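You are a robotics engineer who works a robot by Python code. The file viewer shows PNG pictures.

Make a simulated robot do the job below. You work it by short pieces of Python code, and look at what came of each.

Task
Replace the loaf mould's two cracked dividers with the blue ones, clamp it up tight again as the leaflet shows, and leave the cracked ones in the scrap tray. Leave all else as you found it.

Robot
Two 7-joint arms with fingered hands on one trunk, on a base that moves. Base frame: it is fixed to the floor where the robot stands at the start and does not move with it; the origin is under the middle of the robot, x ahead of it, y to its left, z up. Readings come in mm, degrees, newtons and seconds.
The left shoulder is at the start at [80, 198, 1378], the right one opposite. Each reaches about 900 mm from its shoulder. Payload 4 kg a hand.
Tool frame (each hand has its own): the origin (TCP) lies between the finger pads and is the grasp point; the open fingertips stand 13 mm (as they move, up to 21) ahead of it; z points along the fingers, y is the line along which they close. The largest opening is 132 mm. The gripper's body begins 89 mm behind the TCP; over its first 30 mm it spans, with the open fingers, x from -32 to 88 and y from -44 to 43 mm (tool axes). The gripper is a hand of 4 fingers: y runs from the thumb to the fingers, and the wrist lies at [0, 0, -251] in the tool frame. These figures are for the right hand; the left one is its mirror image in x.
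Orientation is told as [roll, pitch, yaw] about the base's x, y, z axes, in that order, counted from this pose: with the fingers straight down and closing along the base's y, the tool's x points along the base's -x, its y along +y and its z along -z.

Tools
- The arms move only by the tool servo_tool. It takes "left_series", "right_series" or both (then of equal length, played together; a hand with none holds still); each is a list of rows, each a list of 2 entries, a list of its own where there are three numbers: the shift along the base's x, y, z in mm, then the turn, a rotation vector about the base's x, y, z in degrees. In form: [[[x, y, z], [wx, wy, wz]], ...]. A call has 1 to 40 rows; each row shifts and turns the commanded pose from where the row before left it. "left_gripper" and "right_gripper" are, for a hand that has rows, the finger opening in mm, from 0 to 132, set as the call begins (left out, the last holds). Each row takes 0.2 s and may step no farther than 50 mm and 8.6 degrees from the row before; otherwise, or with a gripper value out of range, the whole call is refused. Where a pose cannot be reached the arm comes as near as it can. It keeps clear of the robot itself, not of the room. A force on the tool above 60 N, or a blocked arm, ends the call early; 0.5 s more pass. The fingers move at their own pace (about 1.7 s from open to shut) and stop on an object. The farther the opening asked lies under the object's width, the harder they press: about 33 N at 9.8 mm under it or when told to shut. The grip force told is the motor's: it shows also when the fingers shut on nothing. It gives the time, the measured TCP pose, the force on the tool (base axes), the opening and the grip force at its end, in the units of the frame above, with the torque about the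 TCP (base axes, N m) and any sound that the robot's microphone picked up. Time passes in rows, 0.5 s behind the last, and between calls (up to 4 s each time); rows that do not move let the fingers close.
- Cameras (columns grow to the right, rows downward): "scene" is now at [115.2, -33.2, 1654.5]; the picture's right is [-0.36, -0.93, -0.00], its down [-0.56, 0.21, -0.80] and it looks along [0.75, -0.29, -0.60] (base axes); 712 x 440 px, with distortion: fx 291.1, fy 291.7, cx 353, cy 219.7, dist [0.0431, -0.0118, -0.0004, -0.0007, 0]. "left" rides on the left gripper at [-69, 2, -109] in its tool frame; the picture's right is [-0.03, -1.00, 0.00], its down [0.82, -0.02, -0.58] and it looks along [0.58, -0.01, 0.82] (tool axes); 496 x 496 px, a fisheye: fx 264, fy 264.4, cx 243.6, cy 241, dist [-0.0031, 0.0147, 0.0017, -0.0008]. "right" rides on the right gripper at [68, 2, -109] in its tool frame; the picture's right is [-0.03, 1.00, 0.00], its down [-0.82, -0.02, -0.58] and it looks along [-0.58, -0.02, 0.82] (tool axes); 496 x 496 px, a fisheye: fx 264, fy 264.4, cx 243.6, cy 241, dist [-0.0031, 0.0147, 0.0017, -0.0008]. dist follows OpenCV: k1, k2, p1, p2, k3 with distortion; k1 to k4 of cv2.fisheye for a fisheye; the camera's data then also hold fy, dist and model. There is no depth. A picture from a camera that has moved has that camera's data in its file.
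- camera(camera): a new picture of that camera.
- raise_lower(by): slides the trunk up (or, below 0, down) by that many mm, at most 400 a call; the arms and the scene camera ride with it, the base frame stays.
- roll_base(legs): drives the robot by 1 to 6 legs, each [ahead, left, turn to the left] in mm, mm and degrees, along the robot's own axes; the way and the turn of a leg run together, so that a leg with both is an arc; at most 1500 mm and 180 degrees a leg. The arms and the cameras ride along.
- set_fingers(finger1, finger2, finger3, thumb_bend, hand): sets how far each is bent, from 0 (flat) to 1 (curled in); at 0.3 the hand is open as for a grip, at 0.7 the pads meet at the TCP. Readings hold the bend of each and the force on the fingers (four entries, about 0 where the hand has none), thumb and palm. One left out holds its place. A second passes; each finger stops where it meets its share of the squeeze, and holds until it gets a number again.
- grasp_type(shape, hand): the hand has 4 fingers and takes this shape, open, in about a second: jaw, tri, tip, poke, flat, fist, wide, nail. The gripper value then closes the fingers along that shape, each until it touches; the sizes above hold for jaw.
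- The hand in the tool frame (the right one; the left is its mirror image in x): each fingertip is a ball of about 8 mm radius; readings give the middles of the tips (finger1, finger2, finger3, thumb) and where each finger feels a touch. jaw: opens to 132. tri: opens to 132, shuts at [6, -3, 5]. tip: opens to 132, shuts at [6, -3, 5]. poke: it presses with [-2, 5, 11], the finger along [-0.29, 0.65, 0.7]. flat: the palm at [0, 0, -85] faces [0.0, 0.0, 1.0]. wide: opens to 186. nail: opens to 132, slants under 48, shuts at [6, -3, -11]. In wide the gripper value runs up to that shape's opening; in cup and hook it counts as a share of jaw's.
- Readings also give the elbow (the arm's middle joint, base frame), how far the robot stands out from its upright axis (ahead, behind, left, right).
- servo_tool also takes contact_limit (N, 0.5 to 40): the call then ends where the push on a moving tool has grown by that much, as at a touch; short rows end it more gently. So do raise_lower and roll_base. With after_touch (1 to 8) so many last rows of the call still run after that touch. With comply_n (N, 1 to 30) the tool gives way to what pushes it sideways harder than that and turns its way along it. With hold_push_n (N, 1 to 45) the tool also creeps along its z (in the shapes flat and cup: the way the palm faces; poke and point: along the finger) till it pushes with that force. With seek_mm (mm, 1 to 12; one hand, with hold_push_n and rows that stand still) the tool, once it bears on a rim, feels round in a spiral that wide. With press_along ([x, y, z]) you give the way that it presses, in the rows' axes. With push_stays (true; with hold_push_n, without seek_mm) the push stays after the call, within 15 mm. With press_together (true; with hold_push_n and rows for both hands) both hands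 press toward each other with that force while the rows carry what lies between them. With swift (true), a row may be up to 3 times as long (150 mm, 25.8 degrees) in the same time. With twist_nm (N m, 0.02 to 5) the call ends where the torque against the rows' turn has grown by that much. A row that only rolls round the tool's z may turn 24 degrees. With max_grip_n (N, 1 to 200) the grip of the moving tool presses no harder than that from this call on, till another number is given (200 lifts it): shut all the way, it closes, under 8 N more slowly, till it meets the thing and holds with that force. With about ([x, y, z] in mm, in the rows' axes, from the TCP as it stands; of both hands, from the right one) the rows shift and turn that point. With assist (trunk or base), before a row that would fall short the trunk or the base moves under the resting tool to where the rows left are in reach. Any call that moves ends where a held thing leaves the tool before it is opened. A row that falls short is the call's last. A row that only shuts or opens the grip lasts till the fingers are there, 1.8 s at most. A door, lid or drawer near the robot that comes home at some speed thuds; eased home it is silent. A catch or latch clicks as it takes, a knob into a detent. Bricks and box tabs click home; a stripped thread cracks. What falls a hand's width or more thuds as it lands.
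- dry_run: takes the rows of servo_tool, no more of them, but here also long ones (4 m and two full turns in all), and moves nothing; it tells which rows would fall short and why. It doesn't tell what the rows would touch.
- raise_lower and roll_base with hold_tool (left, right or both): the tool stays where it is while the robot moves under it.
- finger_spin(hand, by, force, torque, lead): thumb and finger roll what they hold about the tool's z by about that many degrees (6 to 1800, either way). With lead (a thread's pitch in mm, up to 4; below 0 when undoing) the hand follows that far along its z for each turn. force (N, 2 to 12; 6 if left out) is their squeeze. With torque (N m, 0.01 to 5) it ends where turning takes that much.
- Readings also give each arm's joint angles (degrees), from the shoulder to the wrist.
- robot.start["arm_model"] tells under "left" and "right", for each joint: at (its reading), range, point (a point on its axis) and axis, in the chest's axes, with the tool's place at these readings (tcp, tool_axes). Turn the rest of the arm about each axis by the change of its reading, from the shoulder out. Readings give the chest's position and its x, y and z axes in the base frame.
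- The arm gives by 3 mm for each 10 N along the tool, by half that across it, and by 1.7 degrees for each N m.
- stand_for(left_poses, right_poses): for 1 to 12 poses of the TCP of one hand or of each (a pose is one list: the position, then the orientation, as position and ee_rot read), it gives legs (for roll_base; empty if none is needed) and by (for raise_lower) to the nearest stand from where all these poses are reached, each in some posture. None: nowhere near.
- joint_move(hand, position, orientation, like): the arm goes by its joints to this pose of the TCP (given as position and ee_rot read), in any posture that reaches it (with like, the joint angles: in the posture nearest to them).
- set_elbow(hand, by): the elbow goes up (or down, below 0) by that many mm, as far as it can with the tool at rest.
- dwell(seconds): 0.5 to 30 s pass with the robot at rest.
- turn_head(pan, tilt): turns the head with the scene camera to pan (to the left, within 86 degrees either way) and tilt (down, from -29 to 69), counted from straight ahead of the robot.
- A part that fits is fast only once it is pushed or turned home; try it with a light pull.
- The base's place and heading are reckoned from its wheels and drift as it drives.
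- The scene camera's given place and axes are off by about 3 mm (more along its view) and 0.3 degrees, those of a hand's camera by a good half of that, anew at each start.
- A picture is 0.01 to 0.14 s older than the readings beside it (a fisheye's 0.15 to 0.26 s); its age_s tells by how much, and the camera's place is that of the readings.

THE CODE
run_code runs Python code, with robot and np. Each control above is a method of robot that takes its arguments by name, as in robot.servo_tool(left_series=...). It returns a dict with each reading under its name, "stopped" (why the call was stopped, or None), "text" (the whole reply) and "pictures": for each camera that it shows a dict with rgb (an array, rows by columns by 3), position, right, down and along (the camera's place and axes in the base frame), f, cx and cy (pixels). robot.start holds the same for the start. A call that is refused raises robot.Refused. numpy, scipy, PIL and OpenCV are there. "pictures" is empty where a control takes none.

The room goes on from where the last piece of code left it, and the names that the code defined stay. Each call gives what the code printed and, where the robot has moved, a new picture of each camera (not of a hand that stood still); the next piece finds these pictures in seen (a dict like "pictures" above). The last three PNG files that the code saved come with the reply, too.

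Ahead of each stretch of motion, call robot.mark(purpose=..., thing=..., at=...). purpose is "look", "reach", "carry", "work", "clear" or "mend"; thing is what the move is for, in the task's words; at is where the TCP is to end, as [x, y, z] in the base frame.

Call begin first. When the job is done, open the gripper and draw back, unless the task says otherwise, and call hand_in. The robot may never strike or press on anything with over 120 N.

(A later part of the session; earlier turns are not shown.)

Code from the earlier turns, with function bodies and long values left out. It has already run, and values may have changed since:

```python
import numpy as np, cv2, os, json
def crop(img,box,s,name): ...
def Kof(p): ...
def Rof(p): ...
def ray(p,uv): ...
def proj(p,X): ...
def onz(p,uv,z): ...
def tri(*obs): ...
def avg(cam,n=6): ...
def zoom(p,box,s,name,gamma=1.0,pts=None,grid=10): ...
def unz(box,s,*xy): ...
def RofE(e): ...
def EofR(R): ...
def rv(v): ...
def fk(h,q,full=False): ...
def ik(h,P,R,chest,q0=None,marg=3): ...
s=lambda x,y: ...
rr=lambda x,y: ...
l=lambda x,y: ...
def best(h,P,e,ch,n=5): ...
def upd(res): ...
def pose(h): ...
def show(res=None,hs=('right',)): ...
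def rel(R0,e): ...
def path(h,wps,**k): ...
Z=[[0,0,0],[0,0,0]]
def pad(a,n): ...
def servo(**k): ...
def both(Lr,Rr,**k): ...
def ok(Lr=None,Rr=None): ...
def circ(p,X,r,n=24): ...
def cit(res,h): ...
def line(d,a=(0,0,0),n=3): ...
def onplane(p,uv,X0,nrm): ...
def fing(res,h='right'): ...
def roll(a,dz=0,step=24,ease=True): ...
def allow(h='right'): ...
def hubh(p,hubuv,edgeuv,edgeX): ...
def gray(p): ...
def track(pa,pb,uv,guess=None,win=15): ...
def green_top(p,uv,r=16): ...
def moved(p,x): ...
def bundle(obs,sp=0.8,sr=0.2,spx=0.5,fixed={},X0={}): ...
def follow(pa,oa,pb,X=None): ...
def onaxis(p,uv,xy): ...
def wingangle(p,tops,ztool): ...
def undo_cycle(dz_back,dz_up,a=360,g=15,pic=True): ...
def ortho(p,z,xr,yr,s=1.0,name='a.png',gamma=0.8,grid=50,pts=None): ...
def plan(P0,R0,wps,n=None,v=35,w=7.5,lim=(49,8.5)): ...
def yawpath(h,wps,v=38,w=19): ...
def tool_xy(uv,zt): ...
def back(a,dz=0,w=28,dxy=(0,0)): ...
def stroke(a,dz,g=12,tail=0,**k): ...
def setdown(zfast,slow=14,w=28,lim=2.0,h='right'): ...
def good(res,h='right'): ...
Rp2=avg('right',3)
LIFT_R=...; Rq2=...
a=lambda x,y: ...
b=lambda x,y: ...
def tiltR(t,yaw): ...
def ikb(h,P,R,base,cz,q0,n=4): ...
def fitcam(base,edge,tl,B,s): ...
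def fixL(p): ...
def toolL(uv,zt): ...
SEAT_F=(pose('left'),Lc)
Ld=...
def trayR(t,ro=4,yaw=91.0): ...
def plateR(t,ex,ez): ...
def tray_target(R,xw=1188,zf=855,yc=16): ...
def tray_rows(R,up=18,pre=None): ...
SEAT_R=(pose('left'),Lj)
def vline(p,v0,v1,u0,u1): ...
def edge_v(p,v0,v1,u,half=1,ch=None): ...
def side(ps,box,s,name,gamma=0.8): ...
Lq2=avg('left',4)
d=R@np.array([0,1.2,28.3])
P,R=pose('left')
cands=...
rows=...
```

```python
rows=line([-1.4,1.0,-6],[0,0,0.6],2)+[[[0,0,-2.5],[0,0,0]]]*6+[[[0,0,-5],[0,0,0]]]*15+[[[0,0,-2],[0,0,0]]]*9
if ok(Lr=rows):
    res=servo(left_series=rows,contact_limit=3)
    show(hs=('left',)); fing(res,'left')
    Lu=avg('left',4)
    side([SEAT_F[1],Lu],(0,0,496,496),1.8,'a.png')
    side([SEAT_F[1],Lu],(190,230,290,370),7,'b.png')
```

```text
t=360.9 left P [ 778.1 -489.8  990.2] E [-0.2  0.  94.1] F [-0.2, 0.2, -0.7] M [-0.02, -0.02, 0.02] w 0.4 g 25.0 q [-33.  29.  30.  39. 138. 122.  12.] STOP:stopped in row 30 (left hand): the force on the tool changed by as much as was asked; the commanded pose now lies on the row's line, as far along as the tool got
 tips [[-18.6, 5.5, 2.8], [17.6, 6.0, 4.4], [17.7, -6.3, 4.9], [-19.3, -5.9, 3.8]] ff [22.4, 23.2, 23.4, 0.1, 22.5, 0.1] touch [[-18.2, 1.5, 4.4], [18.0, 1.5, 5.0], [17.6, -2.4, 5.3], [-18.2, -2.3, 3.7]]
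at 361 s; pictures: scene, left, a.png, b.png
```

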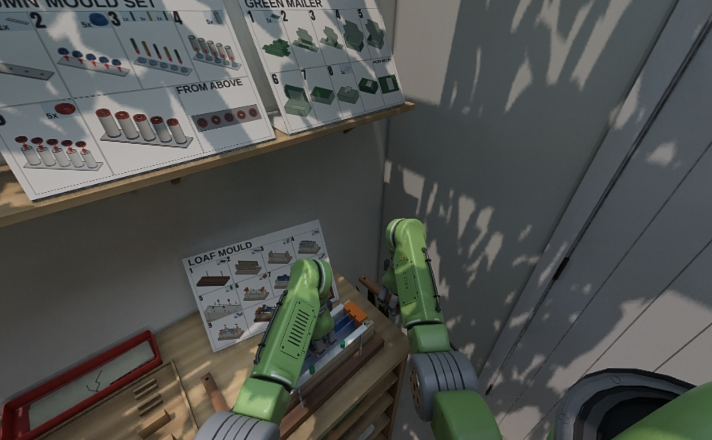

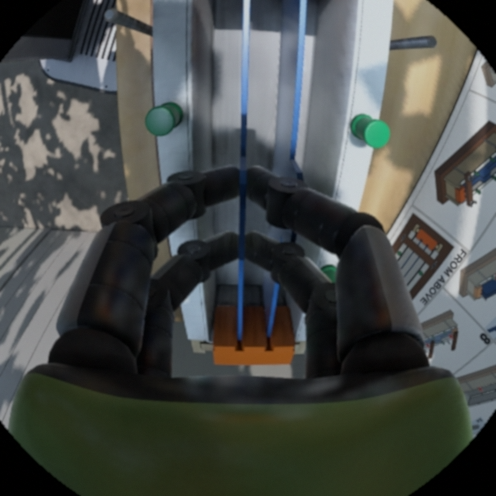

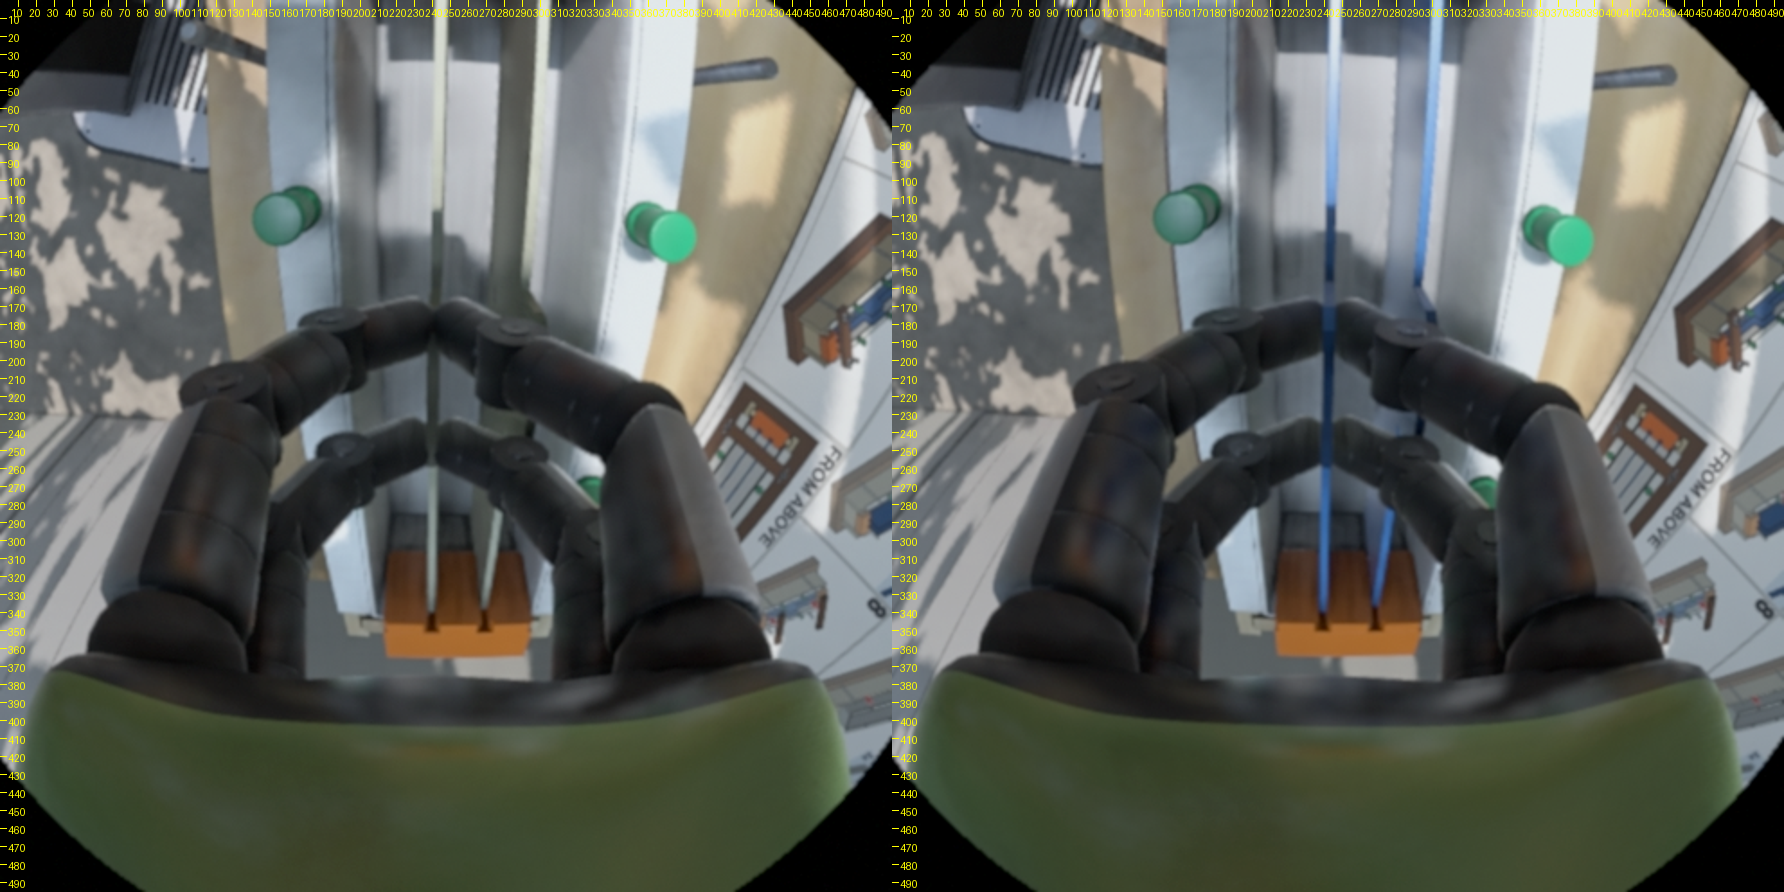

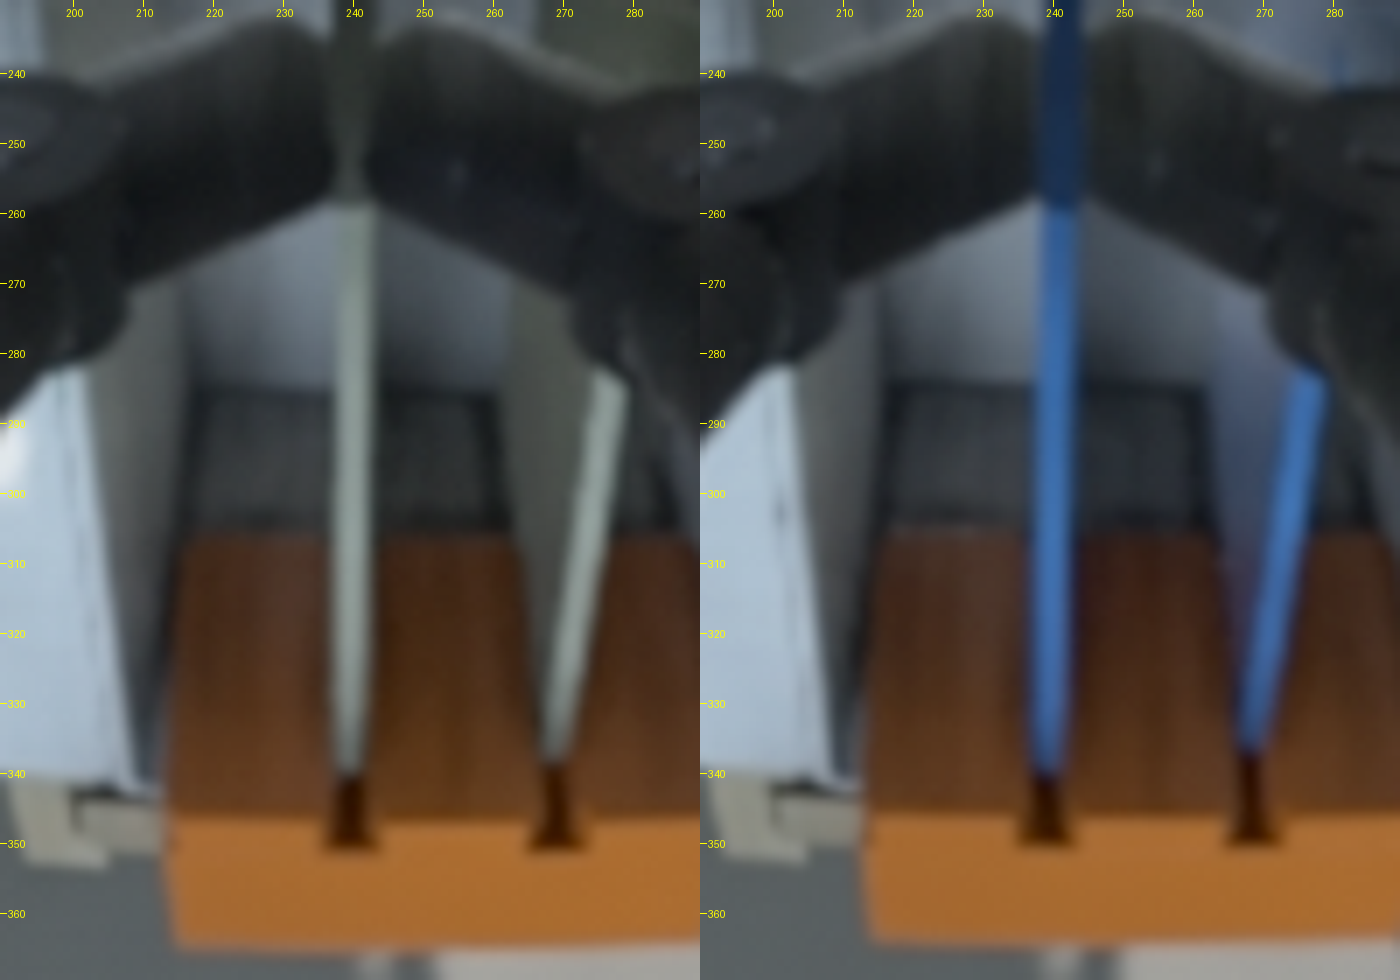

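```python
P,R=pose('left')
rows1=[Z,[[0,0,1.5],[0,0,0]],[[0,0,8],[0,0,0]]]
rest=plan(P+[0,0,9.5],R,[(P+[0,0,30],np.zeros(3)),((790,-420,1050),np.zeros(3)),((790,-200,1060),np.zeros(3)),((760,-20,1060),np.zeros(3))],v=48)
rows=rows1+rest
print(len(rows))
if ok(Lr=rows):
    robot.mark(purpose='clear',thing='second blue divider',at=[760,-20,1060])
    res=servo(left_series=rows,left_gripper=8)
    show(hs=('left','right'))
    Sd=avg('scene',4)
    zoom(Sd,(230,280,400,440),6,'c.png',gamma=0.7)
    print({k:v for k,v in res.items() if 'base' in k or 'chest' in k})
```

```text
17
t=366.2 left P [ 757.3  -19.6 1060.6] E [-0.2  0.  94.1] F [-1.2, -0.1, 0.7] M [-0.03, -0.01, -0.01] w 6.7 g 0.1 q [ 25. -41.  91.  64. 118. 150. -65.] 
t=366.2 right P [ 724.1 -720.8 1021. ] E [ 0.1 -0.1  4.1] F [-1.1, 0.1, 0.0] M [0.01, 0.03, 0.02] w 24.2 g 20.1 q [ 16.  18.  36.  57. 123. 144.  -5.] 
{'chest position': [289.1, -224.0, 1428.2], 'chest axes': [[0.9524, -0.3048, -0.0022], [0.3048, 0.9524, 0.0002], [0.002, -0.0009, 1.0]]}
at 366 s; pictures: scene, left, c.png
```

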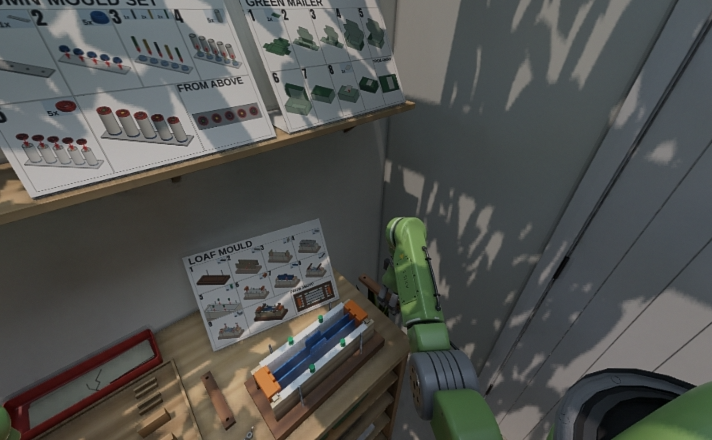

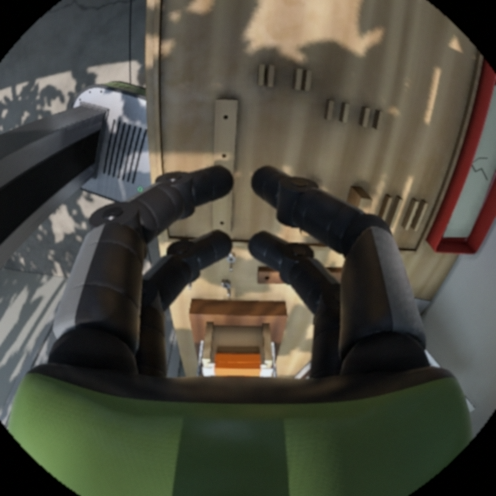

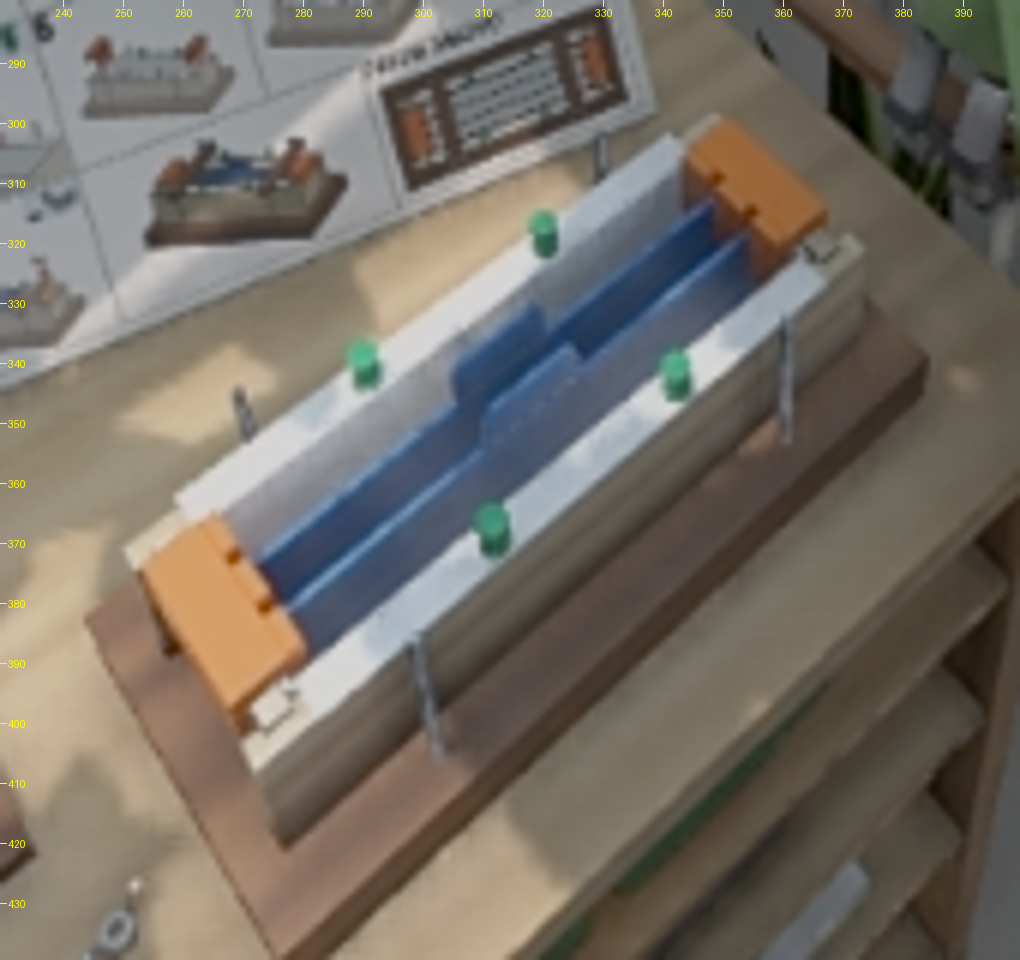

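```python
robot.mark(purpose='carry',thing='clamp bar',at=[735.5,-595,983])
res=upd(robot.roll_base(legs=[[0,0,17.8]],hold_tool='right'))
print(res['text'][:400])
show(hs=('left','right'))
print(LIFT_R[0] if isinstance(LIFT_R[0],np.ndarray) else LIFT_R[0][0])
P,R=pose('right')
rows=path('right',[((730,-660,1022),[0,0,4.2]),((735.6,-594.5,1014),[0,0,4.2])],v=35)
if not res['stopped'] and ok(Rr=rows):
    res=servo(right_series=rows+[Z,Z]); show(); fing(res,'right')
    Rs=avg('right',6)
    side([Rq2,Rs],(0,0,496,496),1.8,'a.png')
    side([Rq2,Rs],(205,170,285,260),9,'b.png',gamma=0.6)
    side([Rq2,Rs],(215,335,275,390),12,'c.png',gamma=0.6)
```

```text
clock: 369.6
left_position: [672.8, 113.8, 1060.4]
left_ee_rot: [-0.2, 0.0, 111.8]
left_ft_force: [-0.1, -0.5, -0.2]
left_moment: [0.01, -0.02, -0.01]
left_width: 6.7
left_grasp_force: 0.1
left_shape: jaw
left_bend: [0.68, 0.67, 0.68, 0.68]
left_finger forces: [0.0, 0.0, 0.0, 0.0, 0.1, 0.0]
left_fingertips: [[-17.7, 11.6, 4.9], [18.1, 11.5, 6.2], [18.2, -11.8, 4.4], [-18.2, -11.9, 6.2]]
left_joint
t=369.6 left P [ 672.8  113.8 1060.4] E [ -0.2   0.  111.8] F [-0.1, -0.5, -0.2] M [0.01, -0.02, -0.01] w 6.7 g 0.1 q [ 25. -41.  91.  64. 118. 150. -65.] 
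t=369.6 right P [ 723.3 -720.8 1021.7] E [0.2 0.1 4.1] F [-0.2, 0.6, -0.8] M [-0.03, 0.02, 0.0] w 24.2 g 19.5 q [ 40.   6.  46.  61. 118. 150. -16.] 
[ 735.6 -594.  1013.1]
t=371.2 right P [ 735.5 -594.9 1015.3] E [0.1 0.1 4.1] F [0.7, 0.4, -0.3] M [-0.01, 0.03, -0.01] w 24.2 g 20.1 q [ 25.  -9.  53.  72. 114. 155.  -6.] 
 tips [[17.6, 17.8, 4.8], [-17.7, 17.1, 4.0], [-17.7, -18.0, 4.2], [18.0, -17.4, 3.7]] ff [18.1, 17.8, 17.2, 0.0, 18.4, 0.0] touch [[17.9, 12.8, 5.0], [-17.6, 11.9, 4.2], [-18.2, -13.5, 4.5], [18.0, -12.3, 3.8]]
at 371 s; pictures: scene, right, left, a.png, b.png, c.png
```

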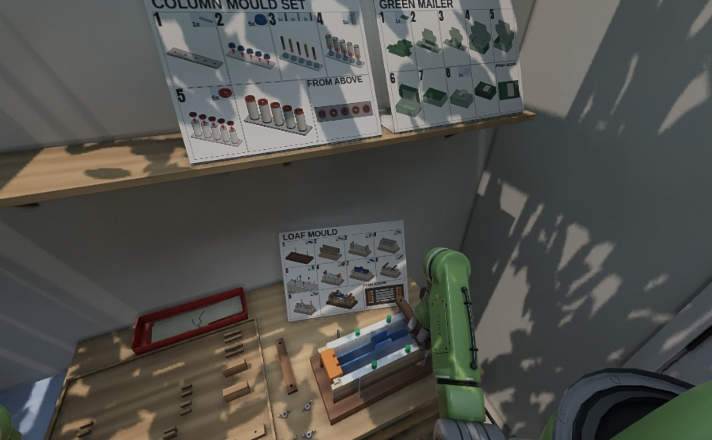

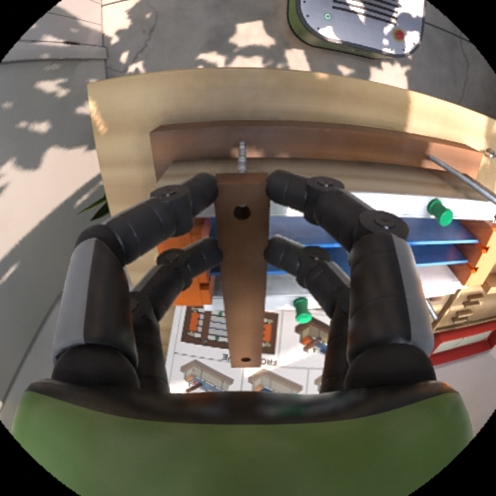

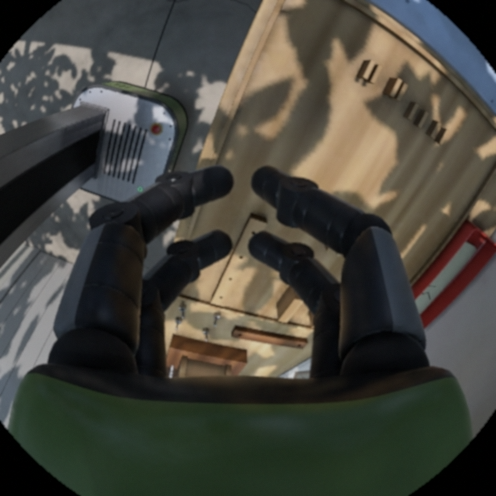

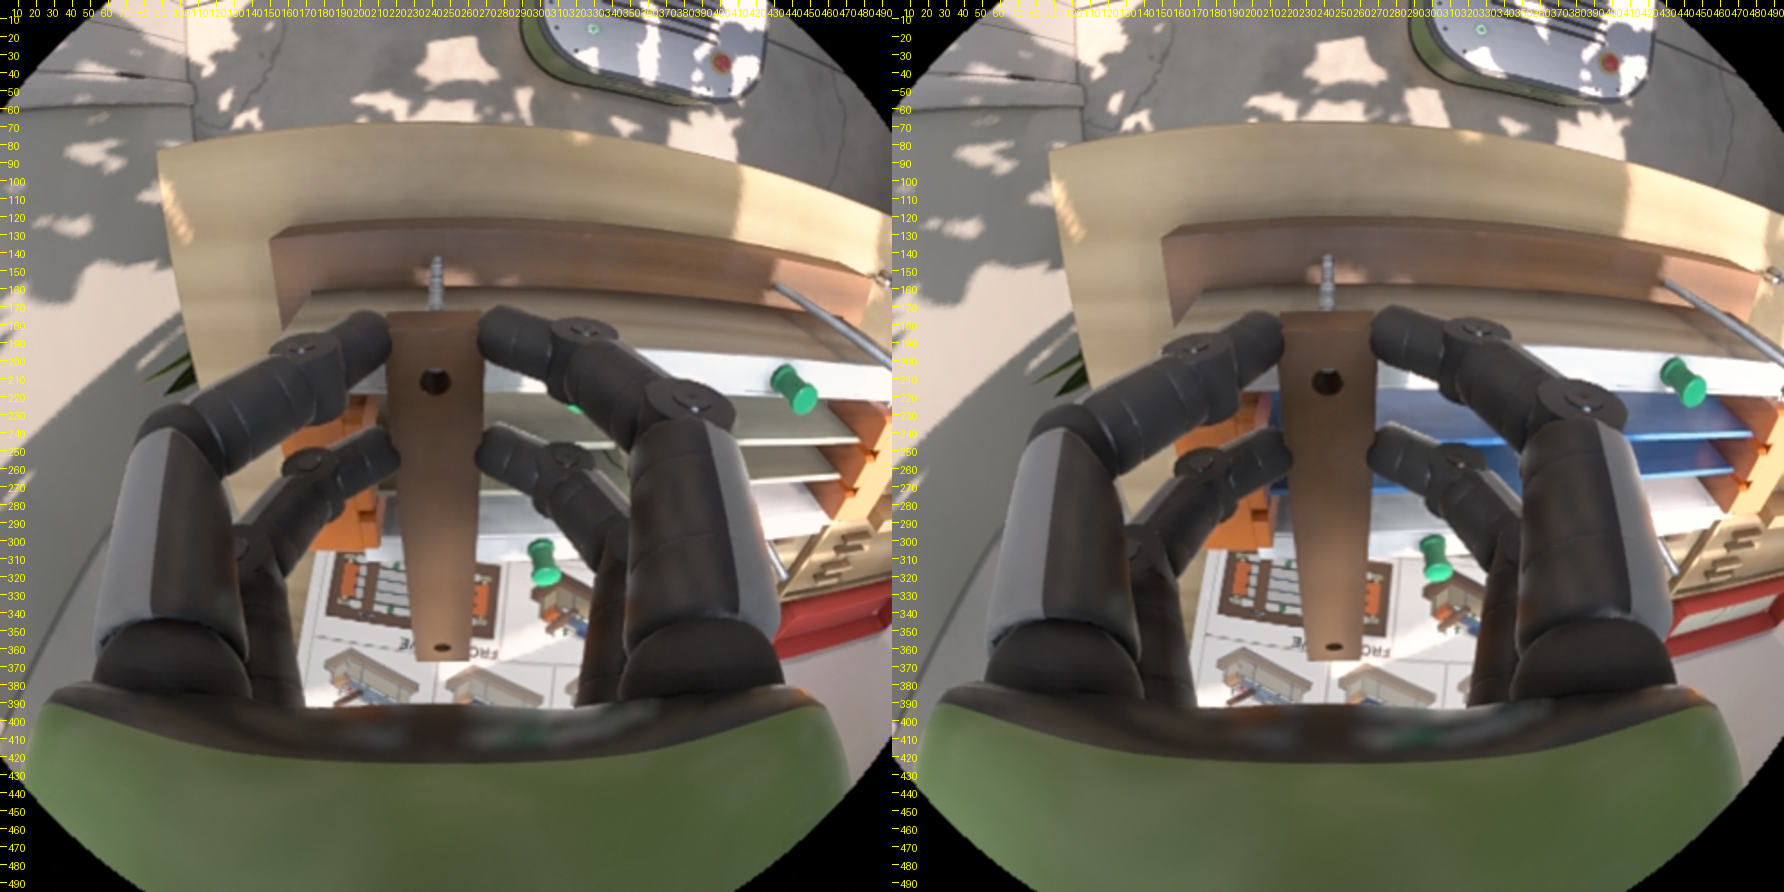

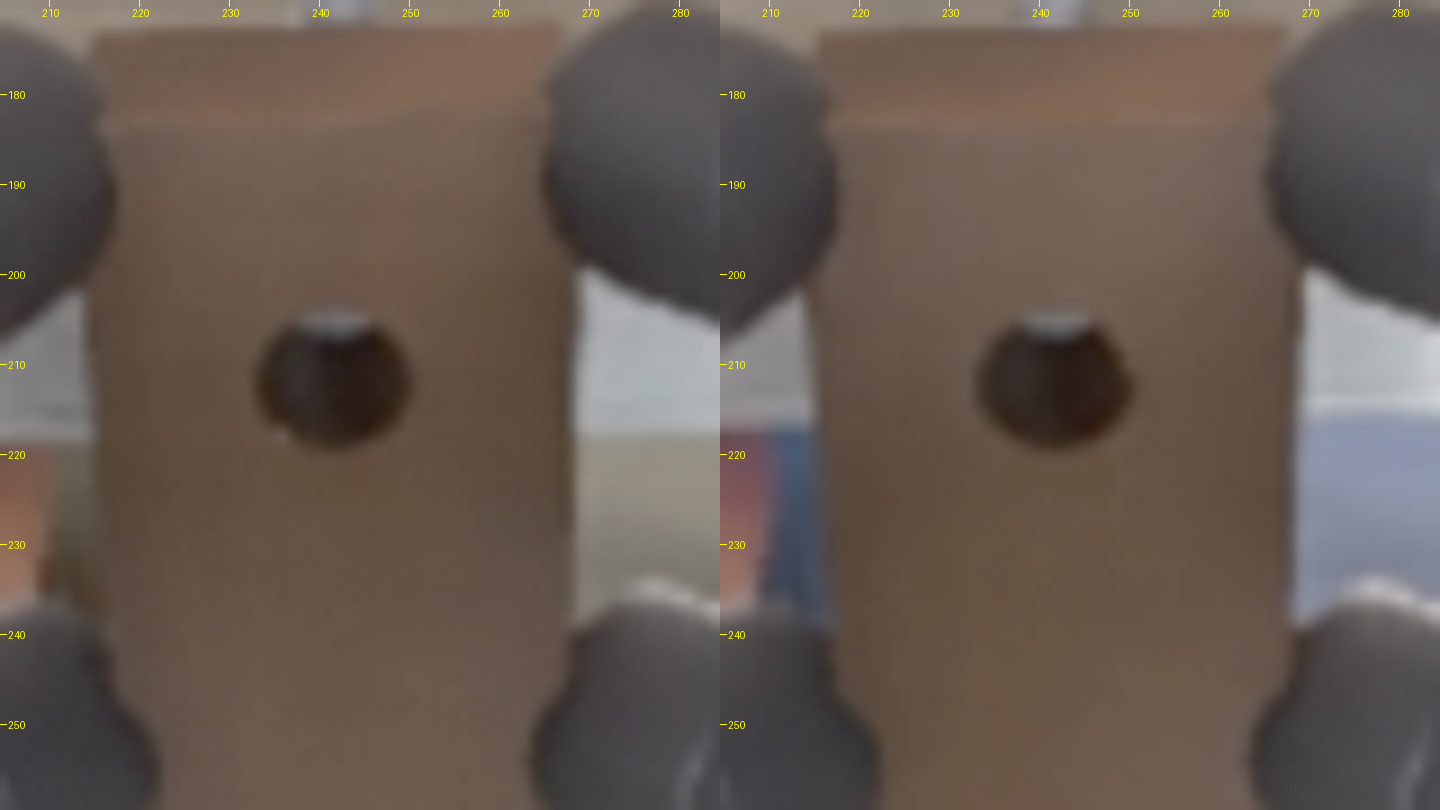

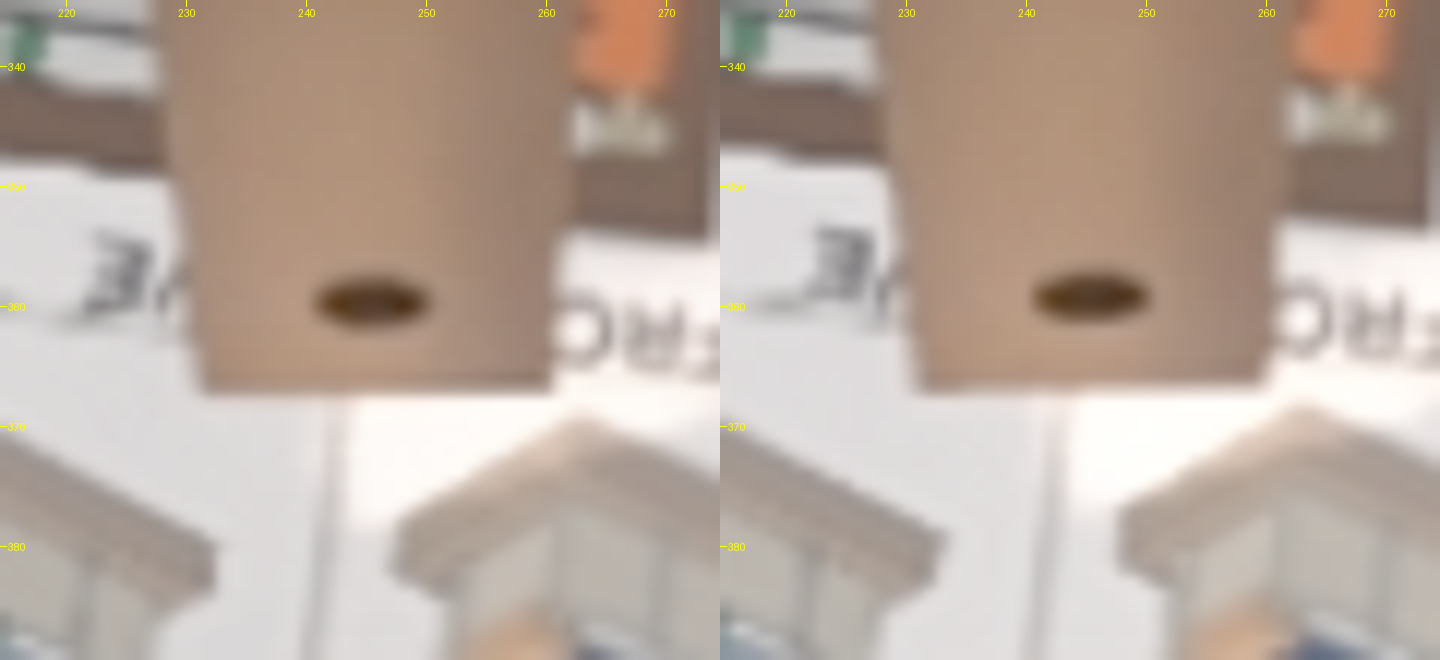

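```python
rows=[[[0,0,-4],[0,0,0]]]*2+[[[0,0,-2],[0,0,0]]]*4+[[[0,0,-3],[0,0,0]]]*4+[[[0,0,-1.5],[0,0,0]]]*5
if ok(Rr=rows):
    res=servo(right_series=rows,contact_limit=2.5); show(); fing(res,'right')
    Rt=avg('right',6)
    side([Rp2,Rt],(0,0,496,496),1.8,'a.png')
    side([Rp2,Rt],(205,170,285,260),9,'b.png',gamma=0.6)
    side([Rp2,Rt],(215,335,275,390),12,'c.png',gamma=0.6)
```

```text
t=372.6 right P [ 735.4 -594.7 1004.7] E [0.2 0.1 4.1] F [-0.2, 0.7, -0.1] M [-0.01, 0.03, 0.0] w 24.2 g 19.9 q [ 25.  -8.  50.  73. 116. 153.  -4.] STOP:stopped in row 5 (right hand): the force on the tool changed by as much as was asked; the commanded pose now lies on the row's line, as far along as the tool got
 tips [[17.6, 17.8, 4.8], [-17.7, 17.1, 4.0], [-17.7, -18.0, 4.2], [18.0, -17.4, 3.7]] ff [18.1, 17.6, 17.1, 0.0, 18.6, 0.0] touch [[17.5, 12.7, 4.2], [-18.0, 12.4, 3.7], [-17.9, -14.0, 3.9], [18.3, -13.1, 3.9]]
at 373 s; pictures: scene, right, a.png, b.png, c.png
```

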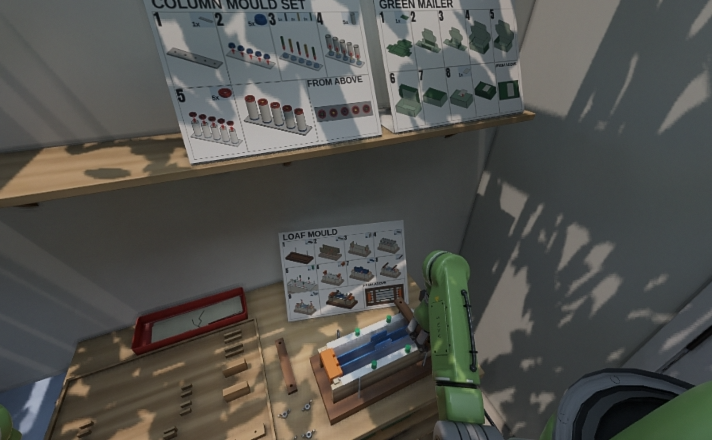

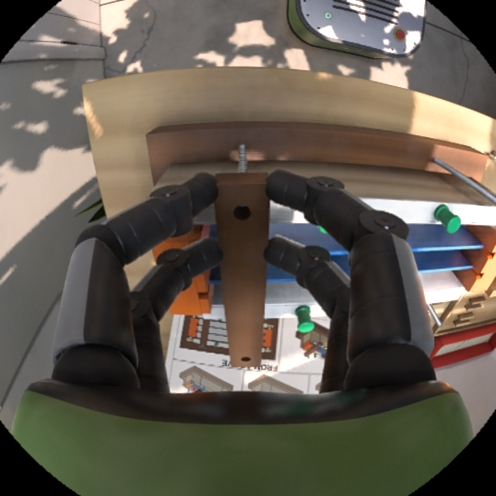

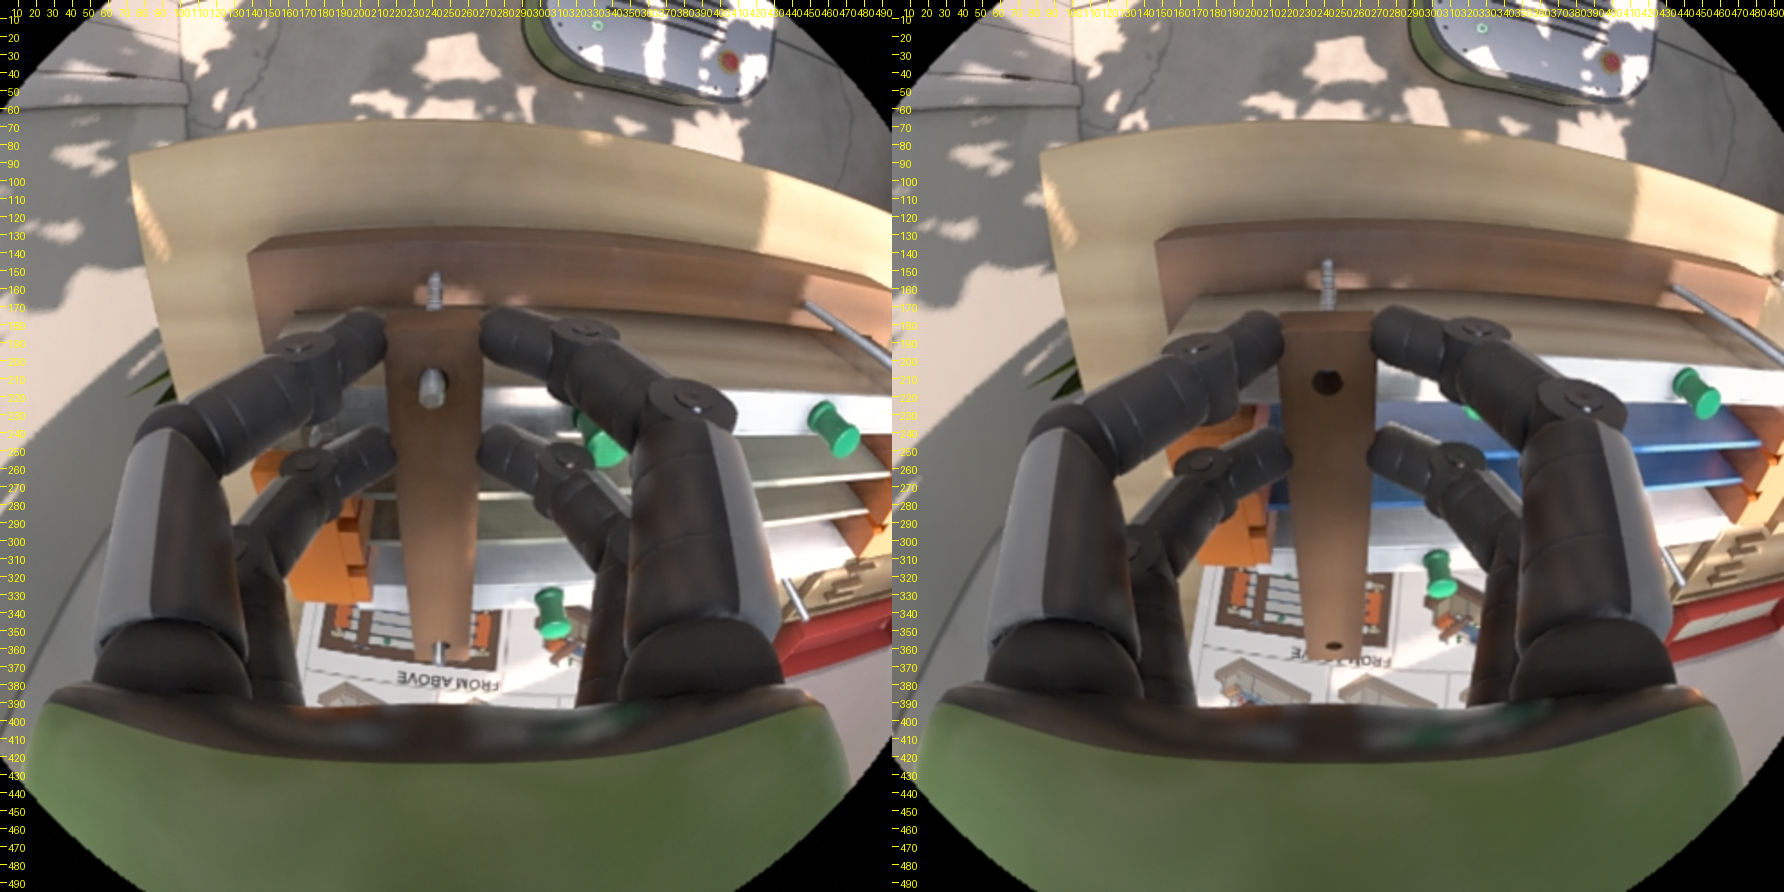

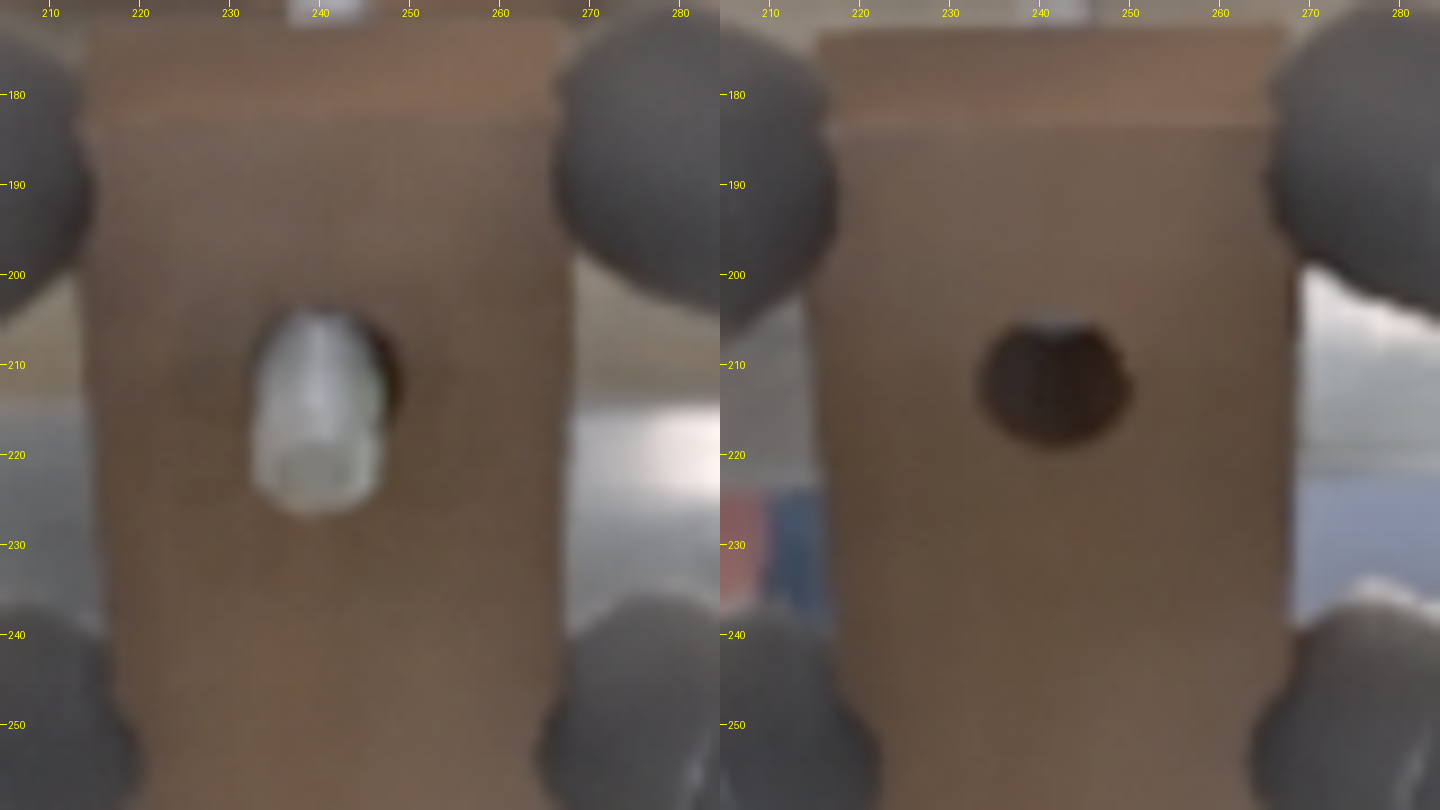

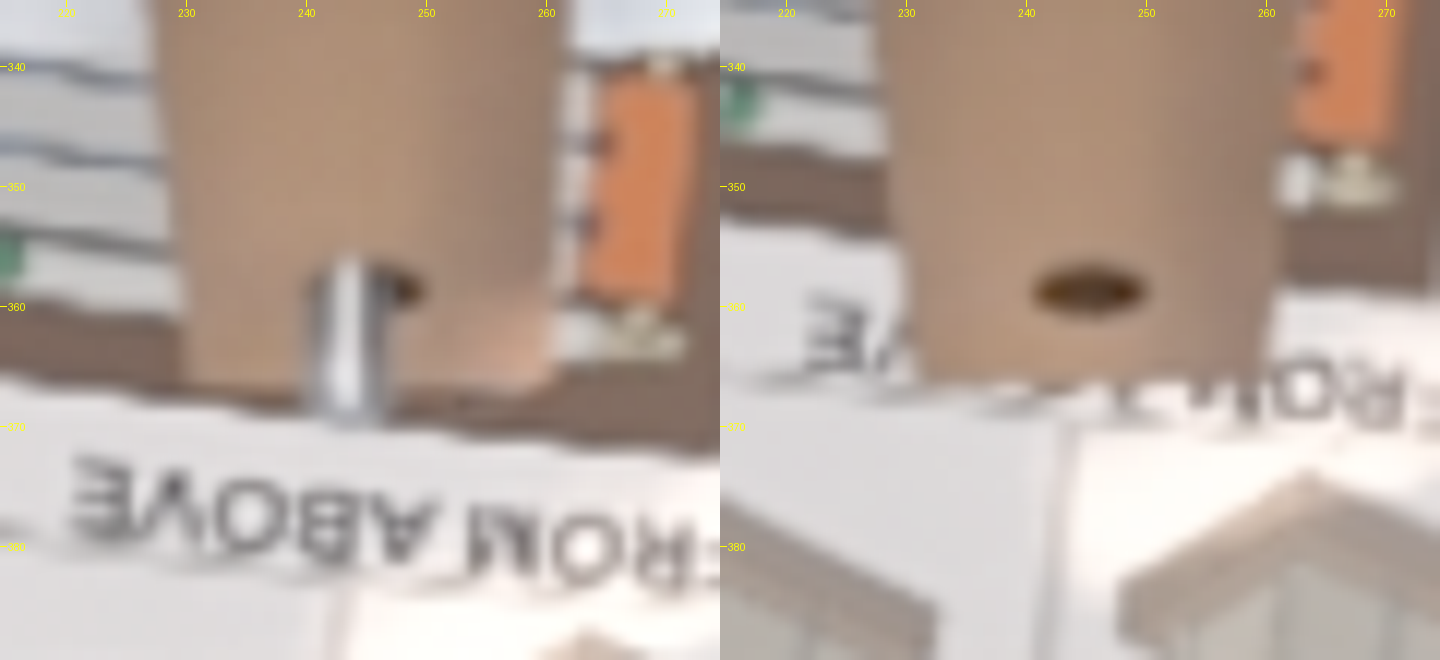

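```python
zoom(Rp2,(120,110,496,380),4,'a.png',gamma=0.7,grid=20)
zoom(Rt,(120,110,496,380),4,'b.png',gamma=0.7,grid=20)
```

```text
at 373 s; pictures: a.png, b.png
```

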